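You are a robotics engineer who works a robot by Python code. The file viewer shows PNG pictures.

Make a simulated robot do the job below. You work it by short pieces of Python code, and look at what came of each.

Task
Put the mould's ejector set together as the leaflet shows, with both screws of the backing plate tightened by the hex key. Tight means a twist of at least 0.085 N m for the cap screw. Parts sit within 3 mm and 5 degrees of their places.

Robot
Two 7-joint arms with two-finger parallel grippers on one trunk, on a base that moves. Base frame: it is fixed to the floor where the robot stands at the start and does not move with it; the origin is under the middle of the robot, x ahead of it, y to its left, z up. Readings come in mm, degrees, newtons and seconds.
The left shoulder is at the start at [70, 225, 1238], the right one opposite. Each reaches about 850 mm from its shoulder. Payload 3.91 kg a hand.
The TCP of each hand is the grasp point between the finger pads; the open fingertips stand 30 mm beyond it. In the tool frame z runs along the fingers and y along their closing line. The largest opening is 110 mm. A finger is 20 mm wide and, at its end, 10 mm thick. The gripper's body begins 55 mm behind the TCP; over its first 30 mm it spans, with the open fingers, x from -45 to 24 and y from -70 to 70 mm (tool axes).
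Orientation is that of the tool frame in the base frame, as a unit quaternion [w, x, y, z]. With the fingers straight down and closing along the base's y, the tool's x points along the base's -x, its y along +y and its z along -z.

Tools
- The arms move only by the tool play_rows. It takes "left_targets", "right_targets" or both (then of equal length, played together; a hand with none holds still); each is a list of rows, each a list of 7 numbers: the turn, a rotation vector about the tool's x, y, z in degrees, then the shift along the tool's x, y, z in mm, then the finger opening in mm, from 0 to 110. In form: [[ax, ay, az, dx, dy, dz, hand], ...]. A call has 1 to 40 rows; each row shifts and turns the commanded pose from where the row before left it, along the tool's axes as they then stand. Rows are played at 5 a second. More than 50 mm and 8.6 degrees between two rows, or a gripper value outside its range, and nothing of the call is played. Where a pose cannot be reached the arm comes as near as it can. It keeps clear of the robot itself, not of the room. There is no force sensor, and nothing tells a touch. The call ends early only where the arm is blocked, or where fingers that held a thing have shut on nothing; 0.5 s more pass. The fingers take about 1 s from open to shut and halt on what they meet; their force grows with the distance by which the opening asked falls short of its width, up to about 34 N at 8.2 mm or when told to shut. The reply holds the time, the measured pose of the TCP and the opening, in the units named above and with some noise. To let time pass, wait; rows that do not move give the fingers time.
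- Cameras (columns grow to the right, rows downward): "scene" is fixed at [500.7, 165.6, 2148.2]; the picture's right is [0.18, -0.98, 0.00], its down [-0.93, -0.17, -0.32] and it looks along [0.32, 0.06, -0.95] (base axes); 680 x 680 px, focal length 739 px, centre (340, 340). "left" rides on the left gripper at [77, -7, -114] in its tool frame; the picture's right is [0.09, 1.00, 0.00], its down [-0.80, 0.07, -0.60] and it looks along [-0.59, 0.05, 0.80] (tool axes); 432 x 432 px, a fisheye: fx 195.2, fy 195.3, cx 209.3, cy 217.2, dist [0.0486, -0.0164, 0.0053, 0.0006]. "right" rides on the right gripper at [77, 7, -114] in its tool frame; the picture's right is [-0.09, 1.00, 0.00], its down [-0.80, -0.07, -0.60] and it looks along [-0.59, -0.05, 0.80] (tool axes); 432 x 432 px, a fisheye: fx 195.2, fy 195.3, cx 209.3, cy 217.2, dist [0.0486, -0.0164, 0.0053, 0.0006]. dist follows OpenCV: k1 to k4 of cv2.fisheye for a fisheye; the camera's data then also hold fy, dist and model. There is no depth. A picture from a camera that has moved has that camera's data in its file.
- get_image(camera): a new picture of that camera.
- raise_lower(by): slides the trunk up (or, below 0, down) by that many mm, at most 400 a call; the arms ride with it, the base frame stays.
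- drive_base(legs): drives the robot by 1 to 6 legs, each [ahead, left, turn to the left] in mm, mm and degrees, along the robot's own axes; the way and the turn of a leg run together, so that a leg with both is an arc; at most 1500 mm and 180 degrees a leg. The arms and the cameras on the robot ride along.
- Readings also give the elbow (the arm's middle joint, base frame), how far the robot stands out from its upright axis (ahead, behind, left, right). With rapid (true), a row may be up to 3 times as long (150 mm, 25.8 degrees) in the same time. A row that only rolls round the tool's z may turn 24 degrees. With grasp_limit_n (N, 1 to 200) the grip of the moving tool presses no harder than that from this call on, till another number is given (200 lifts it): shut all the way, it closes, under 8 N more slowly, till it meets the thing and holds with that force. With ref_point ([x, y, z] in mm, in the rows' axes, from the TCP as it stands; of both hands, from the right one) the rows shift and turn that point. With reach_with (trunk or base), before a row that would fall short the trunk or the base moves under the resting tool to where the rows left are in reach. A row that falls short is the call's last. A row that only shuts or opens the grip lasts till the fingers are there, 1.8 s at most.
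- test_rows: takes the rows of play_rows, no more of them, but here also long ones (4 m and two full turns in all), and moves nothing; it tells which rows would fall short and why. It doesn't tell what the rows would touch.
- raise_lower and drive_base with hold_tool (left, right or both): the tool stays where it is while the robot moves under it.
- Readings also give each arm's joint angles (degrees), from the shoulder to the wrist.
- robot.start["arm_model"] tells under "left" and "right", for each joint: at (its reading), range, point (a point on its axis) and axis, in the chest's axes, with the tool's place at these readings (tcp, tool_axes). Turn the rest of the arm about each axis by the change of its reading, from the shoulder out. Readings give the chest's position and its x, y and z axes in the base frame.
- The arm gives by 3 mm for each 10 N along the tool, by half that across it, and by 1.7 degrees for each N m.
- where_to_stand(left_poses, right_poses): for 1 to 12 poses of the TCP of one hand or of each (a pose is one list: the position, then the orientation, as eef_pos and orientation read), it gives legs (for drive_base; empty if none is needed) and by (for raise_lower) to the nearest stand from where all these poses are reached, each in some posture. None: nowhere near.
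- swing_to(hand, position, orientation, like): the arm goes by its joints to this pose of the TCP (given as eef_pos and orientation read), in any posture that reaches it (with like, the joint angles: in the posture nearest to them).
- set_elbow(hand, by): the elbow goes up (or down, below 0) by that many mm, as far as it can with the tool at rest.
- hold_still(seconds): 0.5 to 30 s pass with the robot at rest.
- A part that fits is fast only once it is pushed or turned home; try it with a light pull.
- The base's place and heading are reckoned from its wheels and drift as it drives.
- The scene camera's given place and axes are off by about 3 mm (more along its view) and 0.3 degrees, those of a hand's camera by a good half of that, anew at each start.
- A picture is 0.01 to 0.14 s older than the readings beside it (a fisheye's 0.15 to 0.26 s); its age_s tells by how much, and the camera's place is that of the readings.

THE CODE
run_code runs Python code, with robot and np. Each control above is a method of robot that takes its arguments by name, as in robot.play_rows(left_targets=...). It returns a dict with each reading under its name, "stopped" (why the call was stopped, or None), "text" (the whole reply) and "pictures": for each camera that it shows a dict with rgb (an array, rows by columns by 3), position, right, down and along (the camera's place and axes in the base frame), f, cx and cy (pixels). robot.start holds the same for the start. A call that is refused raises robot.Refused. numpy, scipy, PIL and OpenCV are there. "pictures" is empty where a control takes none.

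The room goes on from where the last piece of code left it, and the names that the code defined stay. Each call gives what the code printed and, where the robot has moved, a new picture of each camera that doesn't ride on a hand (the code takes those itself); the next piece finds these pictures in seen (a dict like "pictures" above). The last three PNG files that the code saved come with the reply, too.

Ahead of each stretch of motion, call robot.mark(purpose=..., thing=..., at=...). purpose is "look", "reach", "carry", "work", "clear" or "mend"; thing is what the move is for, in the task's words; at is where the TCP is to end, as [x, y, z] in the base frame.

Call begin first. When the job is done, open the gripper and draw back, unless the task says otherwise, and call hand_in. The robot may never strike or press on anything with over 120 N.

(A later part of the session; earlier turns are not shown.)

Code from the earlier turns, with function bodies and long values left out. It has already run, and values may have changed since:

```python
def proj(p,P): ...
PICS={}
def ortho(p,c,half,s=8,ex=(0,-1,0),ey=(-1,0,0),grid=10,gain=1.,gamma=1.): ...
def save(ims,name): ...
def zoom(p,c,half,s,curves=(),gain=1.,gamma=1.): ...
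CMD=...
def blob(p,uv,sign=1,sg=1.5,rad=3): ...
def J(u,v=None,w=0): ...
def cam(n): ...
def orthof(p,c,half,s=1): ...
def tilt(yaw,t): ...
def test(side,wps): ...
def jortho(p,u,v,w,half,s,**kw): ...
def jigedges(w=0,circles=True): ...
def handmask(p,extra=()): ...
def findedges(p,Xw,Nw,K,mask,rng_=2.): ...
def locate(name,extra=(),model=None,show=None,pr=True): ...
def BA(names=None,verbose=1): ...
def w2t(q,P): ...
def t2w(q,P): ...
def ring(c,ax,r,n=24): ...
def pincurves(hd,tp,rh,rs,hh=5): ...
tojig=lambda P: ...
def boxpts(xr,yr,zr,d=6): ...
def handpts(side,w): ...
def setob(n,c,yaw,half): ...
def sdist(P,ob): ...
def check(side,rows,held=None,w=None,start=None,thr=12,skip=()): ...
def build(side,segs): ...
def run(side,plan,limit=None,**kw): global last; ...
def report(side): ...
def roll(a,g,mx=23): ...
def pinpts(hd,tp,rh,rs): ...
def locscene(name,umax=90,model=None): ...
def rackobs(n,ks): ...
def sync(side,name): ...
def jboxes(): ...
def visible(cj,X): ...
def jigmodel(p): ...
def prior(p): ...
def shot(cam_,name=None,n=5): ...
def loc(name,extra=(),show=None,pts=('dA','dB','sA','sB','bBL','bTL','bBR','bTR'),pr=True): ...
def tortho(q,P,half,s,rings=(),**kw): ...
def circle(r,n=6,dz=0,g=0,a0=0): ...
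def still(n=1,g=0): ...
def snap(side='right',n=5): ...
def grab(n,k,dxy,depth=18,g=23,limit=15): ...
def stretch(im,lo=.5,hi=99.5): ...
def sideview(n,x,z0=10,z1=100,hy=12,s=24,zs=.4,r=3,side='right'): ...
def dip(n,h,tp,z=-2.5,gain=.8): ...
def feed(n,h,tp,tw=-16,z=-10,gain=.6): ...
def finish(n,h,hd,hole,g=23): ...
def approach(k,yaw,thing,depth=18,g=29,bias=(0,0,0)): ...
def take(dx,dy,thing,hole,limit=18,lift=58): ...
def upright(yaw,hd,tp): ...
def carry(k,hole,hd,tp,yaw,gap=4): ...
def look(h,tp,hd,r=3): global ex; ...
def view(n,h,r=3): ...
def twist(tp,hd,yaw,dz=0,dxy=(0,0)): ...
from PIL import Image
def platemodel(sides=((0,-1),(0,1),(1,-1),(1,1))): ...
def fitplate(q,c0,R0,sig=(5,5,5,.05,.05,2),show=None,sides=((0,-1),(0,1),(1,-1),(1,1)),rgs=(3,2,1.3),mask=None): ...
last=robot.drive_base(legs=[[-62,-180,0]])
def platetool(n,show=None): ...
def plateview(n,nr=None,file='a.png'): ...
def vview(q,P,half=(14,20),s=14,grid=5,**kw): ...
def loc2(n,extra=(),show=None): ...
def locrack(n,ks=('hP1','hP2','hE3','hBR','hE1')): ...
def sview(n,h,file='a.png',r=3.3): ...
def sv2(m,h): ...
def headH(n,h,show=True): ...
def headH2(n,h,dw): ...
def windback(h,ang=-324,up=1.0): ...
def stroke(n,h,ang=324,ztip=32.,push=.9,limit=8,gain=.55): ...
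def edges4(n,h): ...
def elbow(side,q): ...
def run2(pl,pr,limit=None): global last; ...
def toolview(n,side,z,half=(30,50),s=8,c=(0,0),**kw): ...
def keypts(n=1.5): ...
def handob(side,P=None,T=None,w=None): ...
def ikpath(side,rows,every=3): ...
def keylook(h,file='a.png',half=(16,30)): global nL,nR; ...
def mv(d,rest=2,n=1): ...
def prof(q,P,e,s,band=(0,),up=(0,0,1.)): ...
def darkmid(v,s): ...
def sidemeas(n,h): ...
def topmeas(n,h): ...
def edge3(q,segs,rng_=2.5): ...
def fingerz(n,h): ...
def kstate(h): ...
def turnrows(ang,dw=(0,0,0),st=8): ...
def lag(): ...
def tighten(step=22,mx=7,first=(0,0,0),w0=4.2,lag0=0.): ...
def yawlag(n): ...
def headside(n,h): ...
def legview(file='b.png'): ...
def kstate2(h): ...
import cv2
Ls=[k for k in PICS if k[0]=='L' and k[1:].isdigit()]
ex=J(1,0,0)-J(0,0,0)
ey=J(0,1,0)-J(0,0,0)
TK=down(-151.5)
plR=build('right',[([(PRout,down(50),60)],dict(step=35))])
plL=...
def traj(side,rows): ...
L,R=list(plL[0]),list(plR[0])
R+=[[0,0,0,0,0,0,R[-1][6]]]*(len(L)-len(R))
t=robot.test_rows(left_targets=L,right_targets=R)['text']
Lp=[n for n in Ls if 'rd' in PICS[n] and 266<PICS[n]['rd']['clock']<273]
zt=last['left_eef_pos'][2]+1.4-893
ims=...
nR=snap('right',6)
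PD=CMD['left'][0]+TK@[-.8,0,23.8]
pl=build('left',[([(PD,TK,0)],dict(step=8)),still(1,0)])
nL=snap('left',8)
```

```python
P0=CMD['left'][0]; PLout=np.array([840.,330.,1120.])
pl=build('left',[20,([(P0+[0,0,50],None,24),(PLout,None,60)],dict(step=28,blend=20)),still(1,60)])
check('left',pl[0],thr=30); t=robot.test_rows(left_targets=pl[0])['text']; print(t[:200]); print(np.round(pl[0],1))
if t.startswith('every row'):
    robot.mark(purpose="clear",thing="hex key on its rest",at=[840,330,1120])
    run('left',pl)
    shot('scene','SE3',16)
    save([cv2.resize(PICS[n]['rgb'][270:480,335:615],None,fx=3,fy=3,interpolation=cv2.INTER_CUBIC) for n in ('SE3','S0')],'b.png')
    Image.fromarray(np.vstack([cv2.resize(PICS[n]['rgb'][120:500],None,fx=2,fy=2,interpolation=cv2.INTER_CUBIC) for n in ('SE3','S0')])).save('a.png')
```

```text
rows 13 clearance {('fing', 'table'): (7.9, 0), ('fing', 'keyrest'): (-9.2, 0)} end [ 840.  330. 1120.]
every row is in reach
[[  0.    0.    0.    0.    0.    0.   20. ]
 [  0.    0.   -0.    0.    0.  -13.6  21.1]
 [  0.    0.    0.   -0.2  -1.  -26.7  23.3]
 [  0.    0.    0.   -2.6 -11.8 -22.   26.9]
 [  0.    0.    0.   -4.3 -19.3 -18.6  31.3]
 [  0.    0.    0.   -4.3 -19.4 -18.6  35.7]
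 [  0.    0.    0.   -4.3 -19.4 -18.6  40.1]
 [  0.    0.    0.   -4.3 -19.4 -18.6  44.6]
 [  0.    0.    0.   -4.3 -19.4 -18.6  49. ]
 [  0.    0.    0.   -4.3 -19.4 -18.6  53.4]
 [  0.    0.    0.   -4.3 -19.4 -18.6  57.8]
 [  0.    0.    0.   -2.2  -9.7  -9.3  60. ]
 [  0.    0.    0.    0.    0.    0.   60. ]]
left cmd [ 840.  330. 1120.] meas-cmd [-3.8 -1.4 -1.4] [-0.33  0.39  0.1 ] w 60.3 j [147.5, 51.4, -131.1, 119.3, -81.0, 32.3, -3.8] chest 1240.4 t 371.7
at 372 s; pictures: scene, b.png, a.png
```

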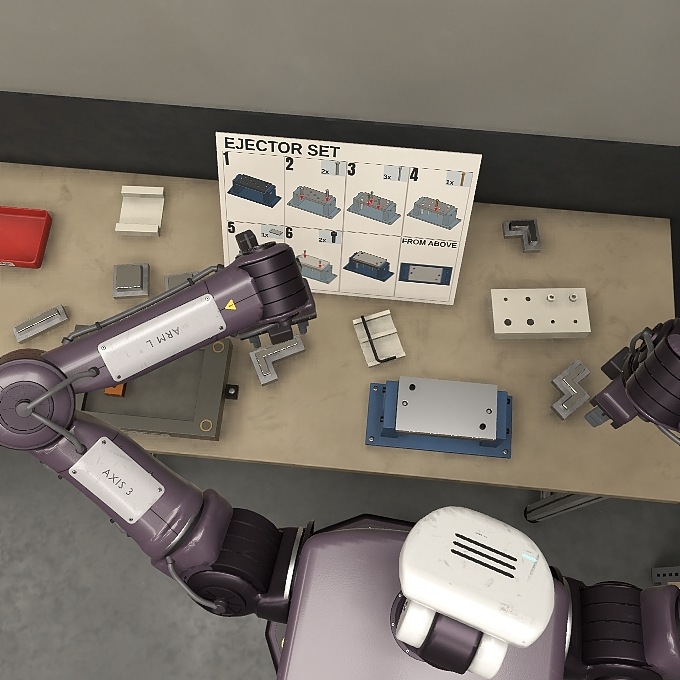

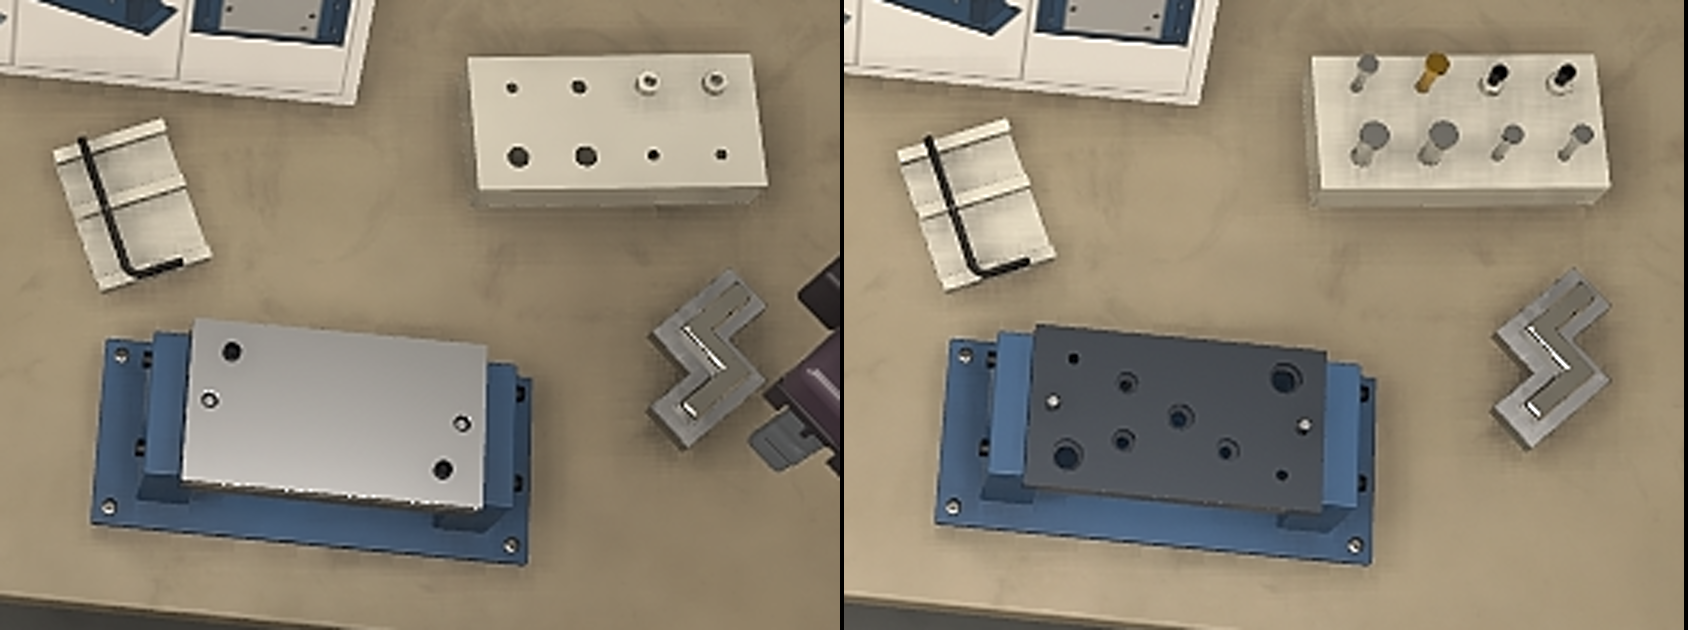

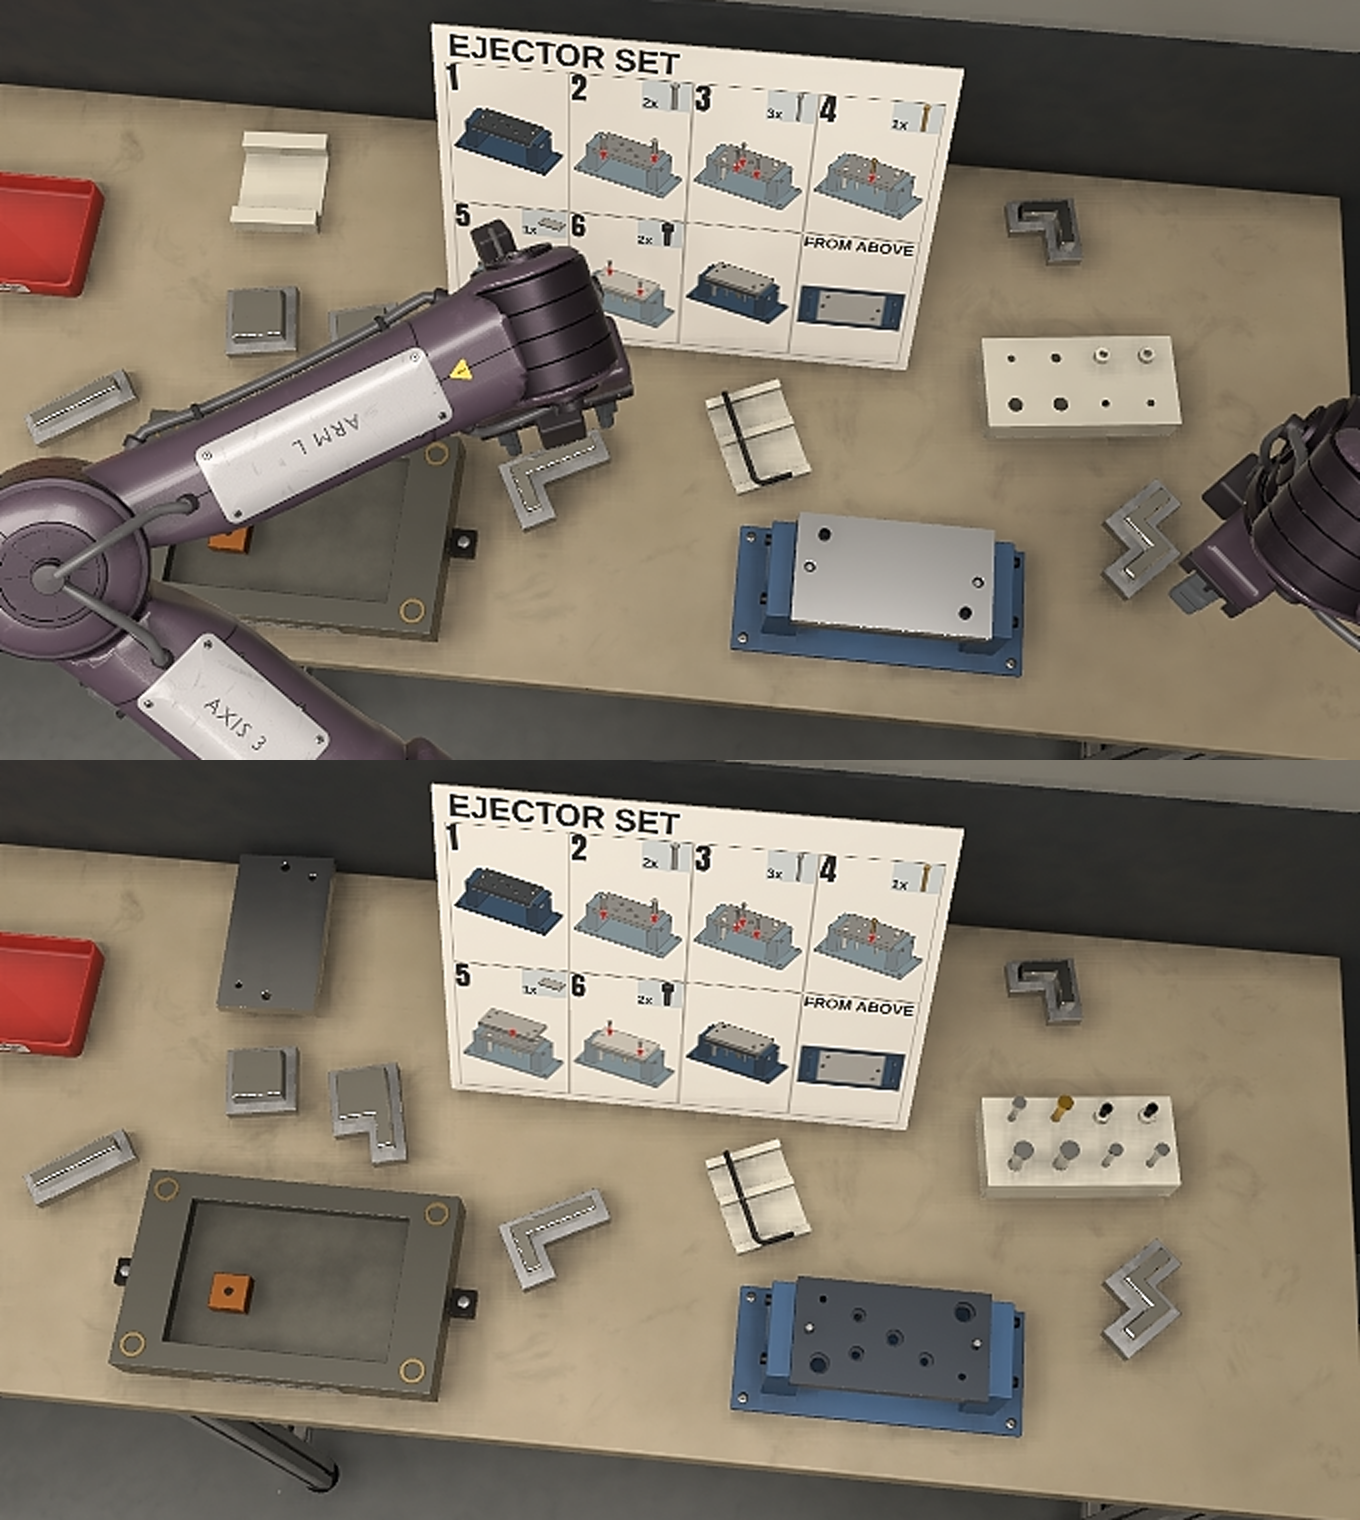

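```python
def g(n): 
    p=PICS[n]; s=p.get('flt'); return (p['rgb'] if s is None else s).astype(np.float32).mean(2)
A,B=g('S0'),g('SE3')
for nm,(x0,y0,x1,y1) in dict(jigL=(360,378,384,450),jigR=(502,392,518,462),rackL=(485,284,499,340),rackR=(586,322,596,342),key=(348,305,410,370),Z=(548,356,584,422),Lin=(250,352,280,388),L2=(498,215,545,255),leaf=(400,150,486,308),tray=(2,200,56,270),sq=(110,258,152,300),bar=(10,300,60,345)).items():
    W=np.array([[1,0,x0],[0,1,y0]],np.float32)
    try:
        cc,W=cv2.findTransformECC(A[y0:y1,x0:x1].copy(),B,W,cv2.MOTION_TRANSLATION,(3,100,1e-5),None,3); print(nm,np.round((W[:,2]-[x0,y0])*1.8,1),'mm',round(cc,3))
    except Exception as e: print(nm,'fail')
q=cam('SE3')
for k,w in (('sA',16),('sB',16)):
    uv=proj(q,J(k,w)); print(k,np.round((blob(q,uv,-1,1.5,4)-uv)*1.65,1))
print(last['left_grip_width'],last['right_grip_width'],last['left_eef_pos'],last['right_eef_pos'])
nR=snap('right',12); nL=snap('left',12); qr=cam(nR); ql=cam(nL)
save([zoom(qr,proj(qr,J(40,0,0)),(55,55),7,gamma=.8),ortho(q,J(0,0,12),(110,77),5,ex=ex,ey=-ey,grid=0)],'a.png')
```

```text
jigL [-0.2  0.2] mm 0.995
jigR [-0.1  0.1] mm 0.992
rackL [0.8 0.4] mm 0.984
rackR [ 0.7 -1.5] mm 0.99
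key [-1.1  0.4] mm 0.977
Z [ 0.  -0.2] mm 0.854
Lin [ 0.1 -0.1] mm 0.95
L2 [0. 0.] mm 0.997
leaf [0. 0.] mm 0.996
tray [0. 0.] mm 0.999
sq [-0.   0.1] mm 0.967
bar [0.  0.1] mm 0.988
sA [0.  0.2]
sB [0.  0.1]
60.3 58.8 [836.2, 328.6, 1118.6] [801.1, -147.5, 1190.2]
at 372 s; pictures: a.png
```

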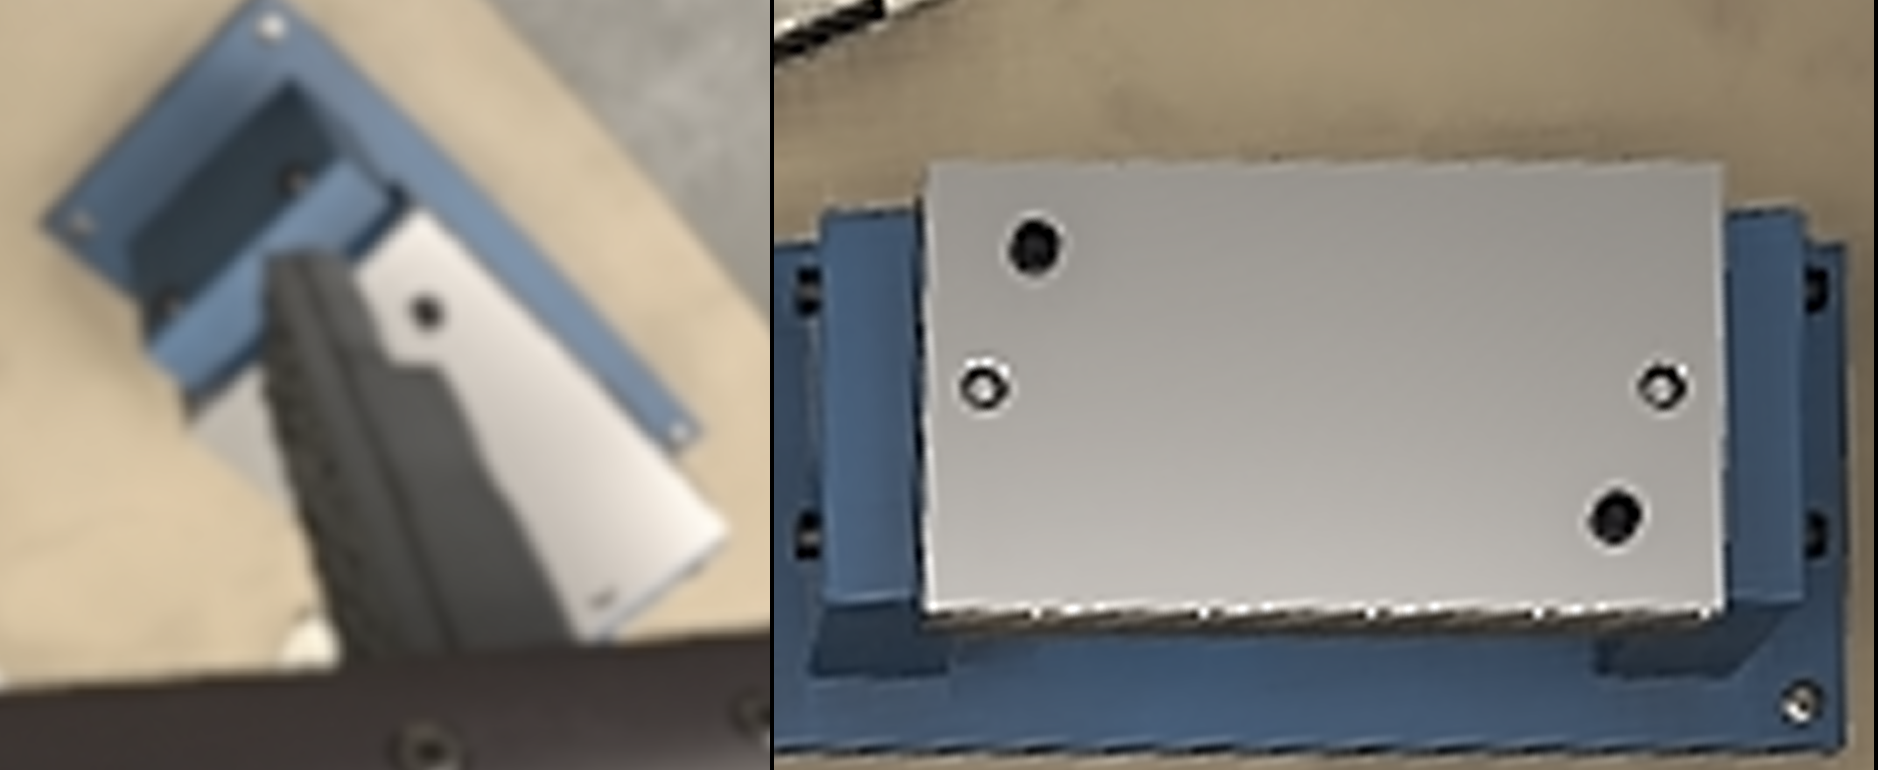

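Request:
hand_in()

```text
Handed in.
```

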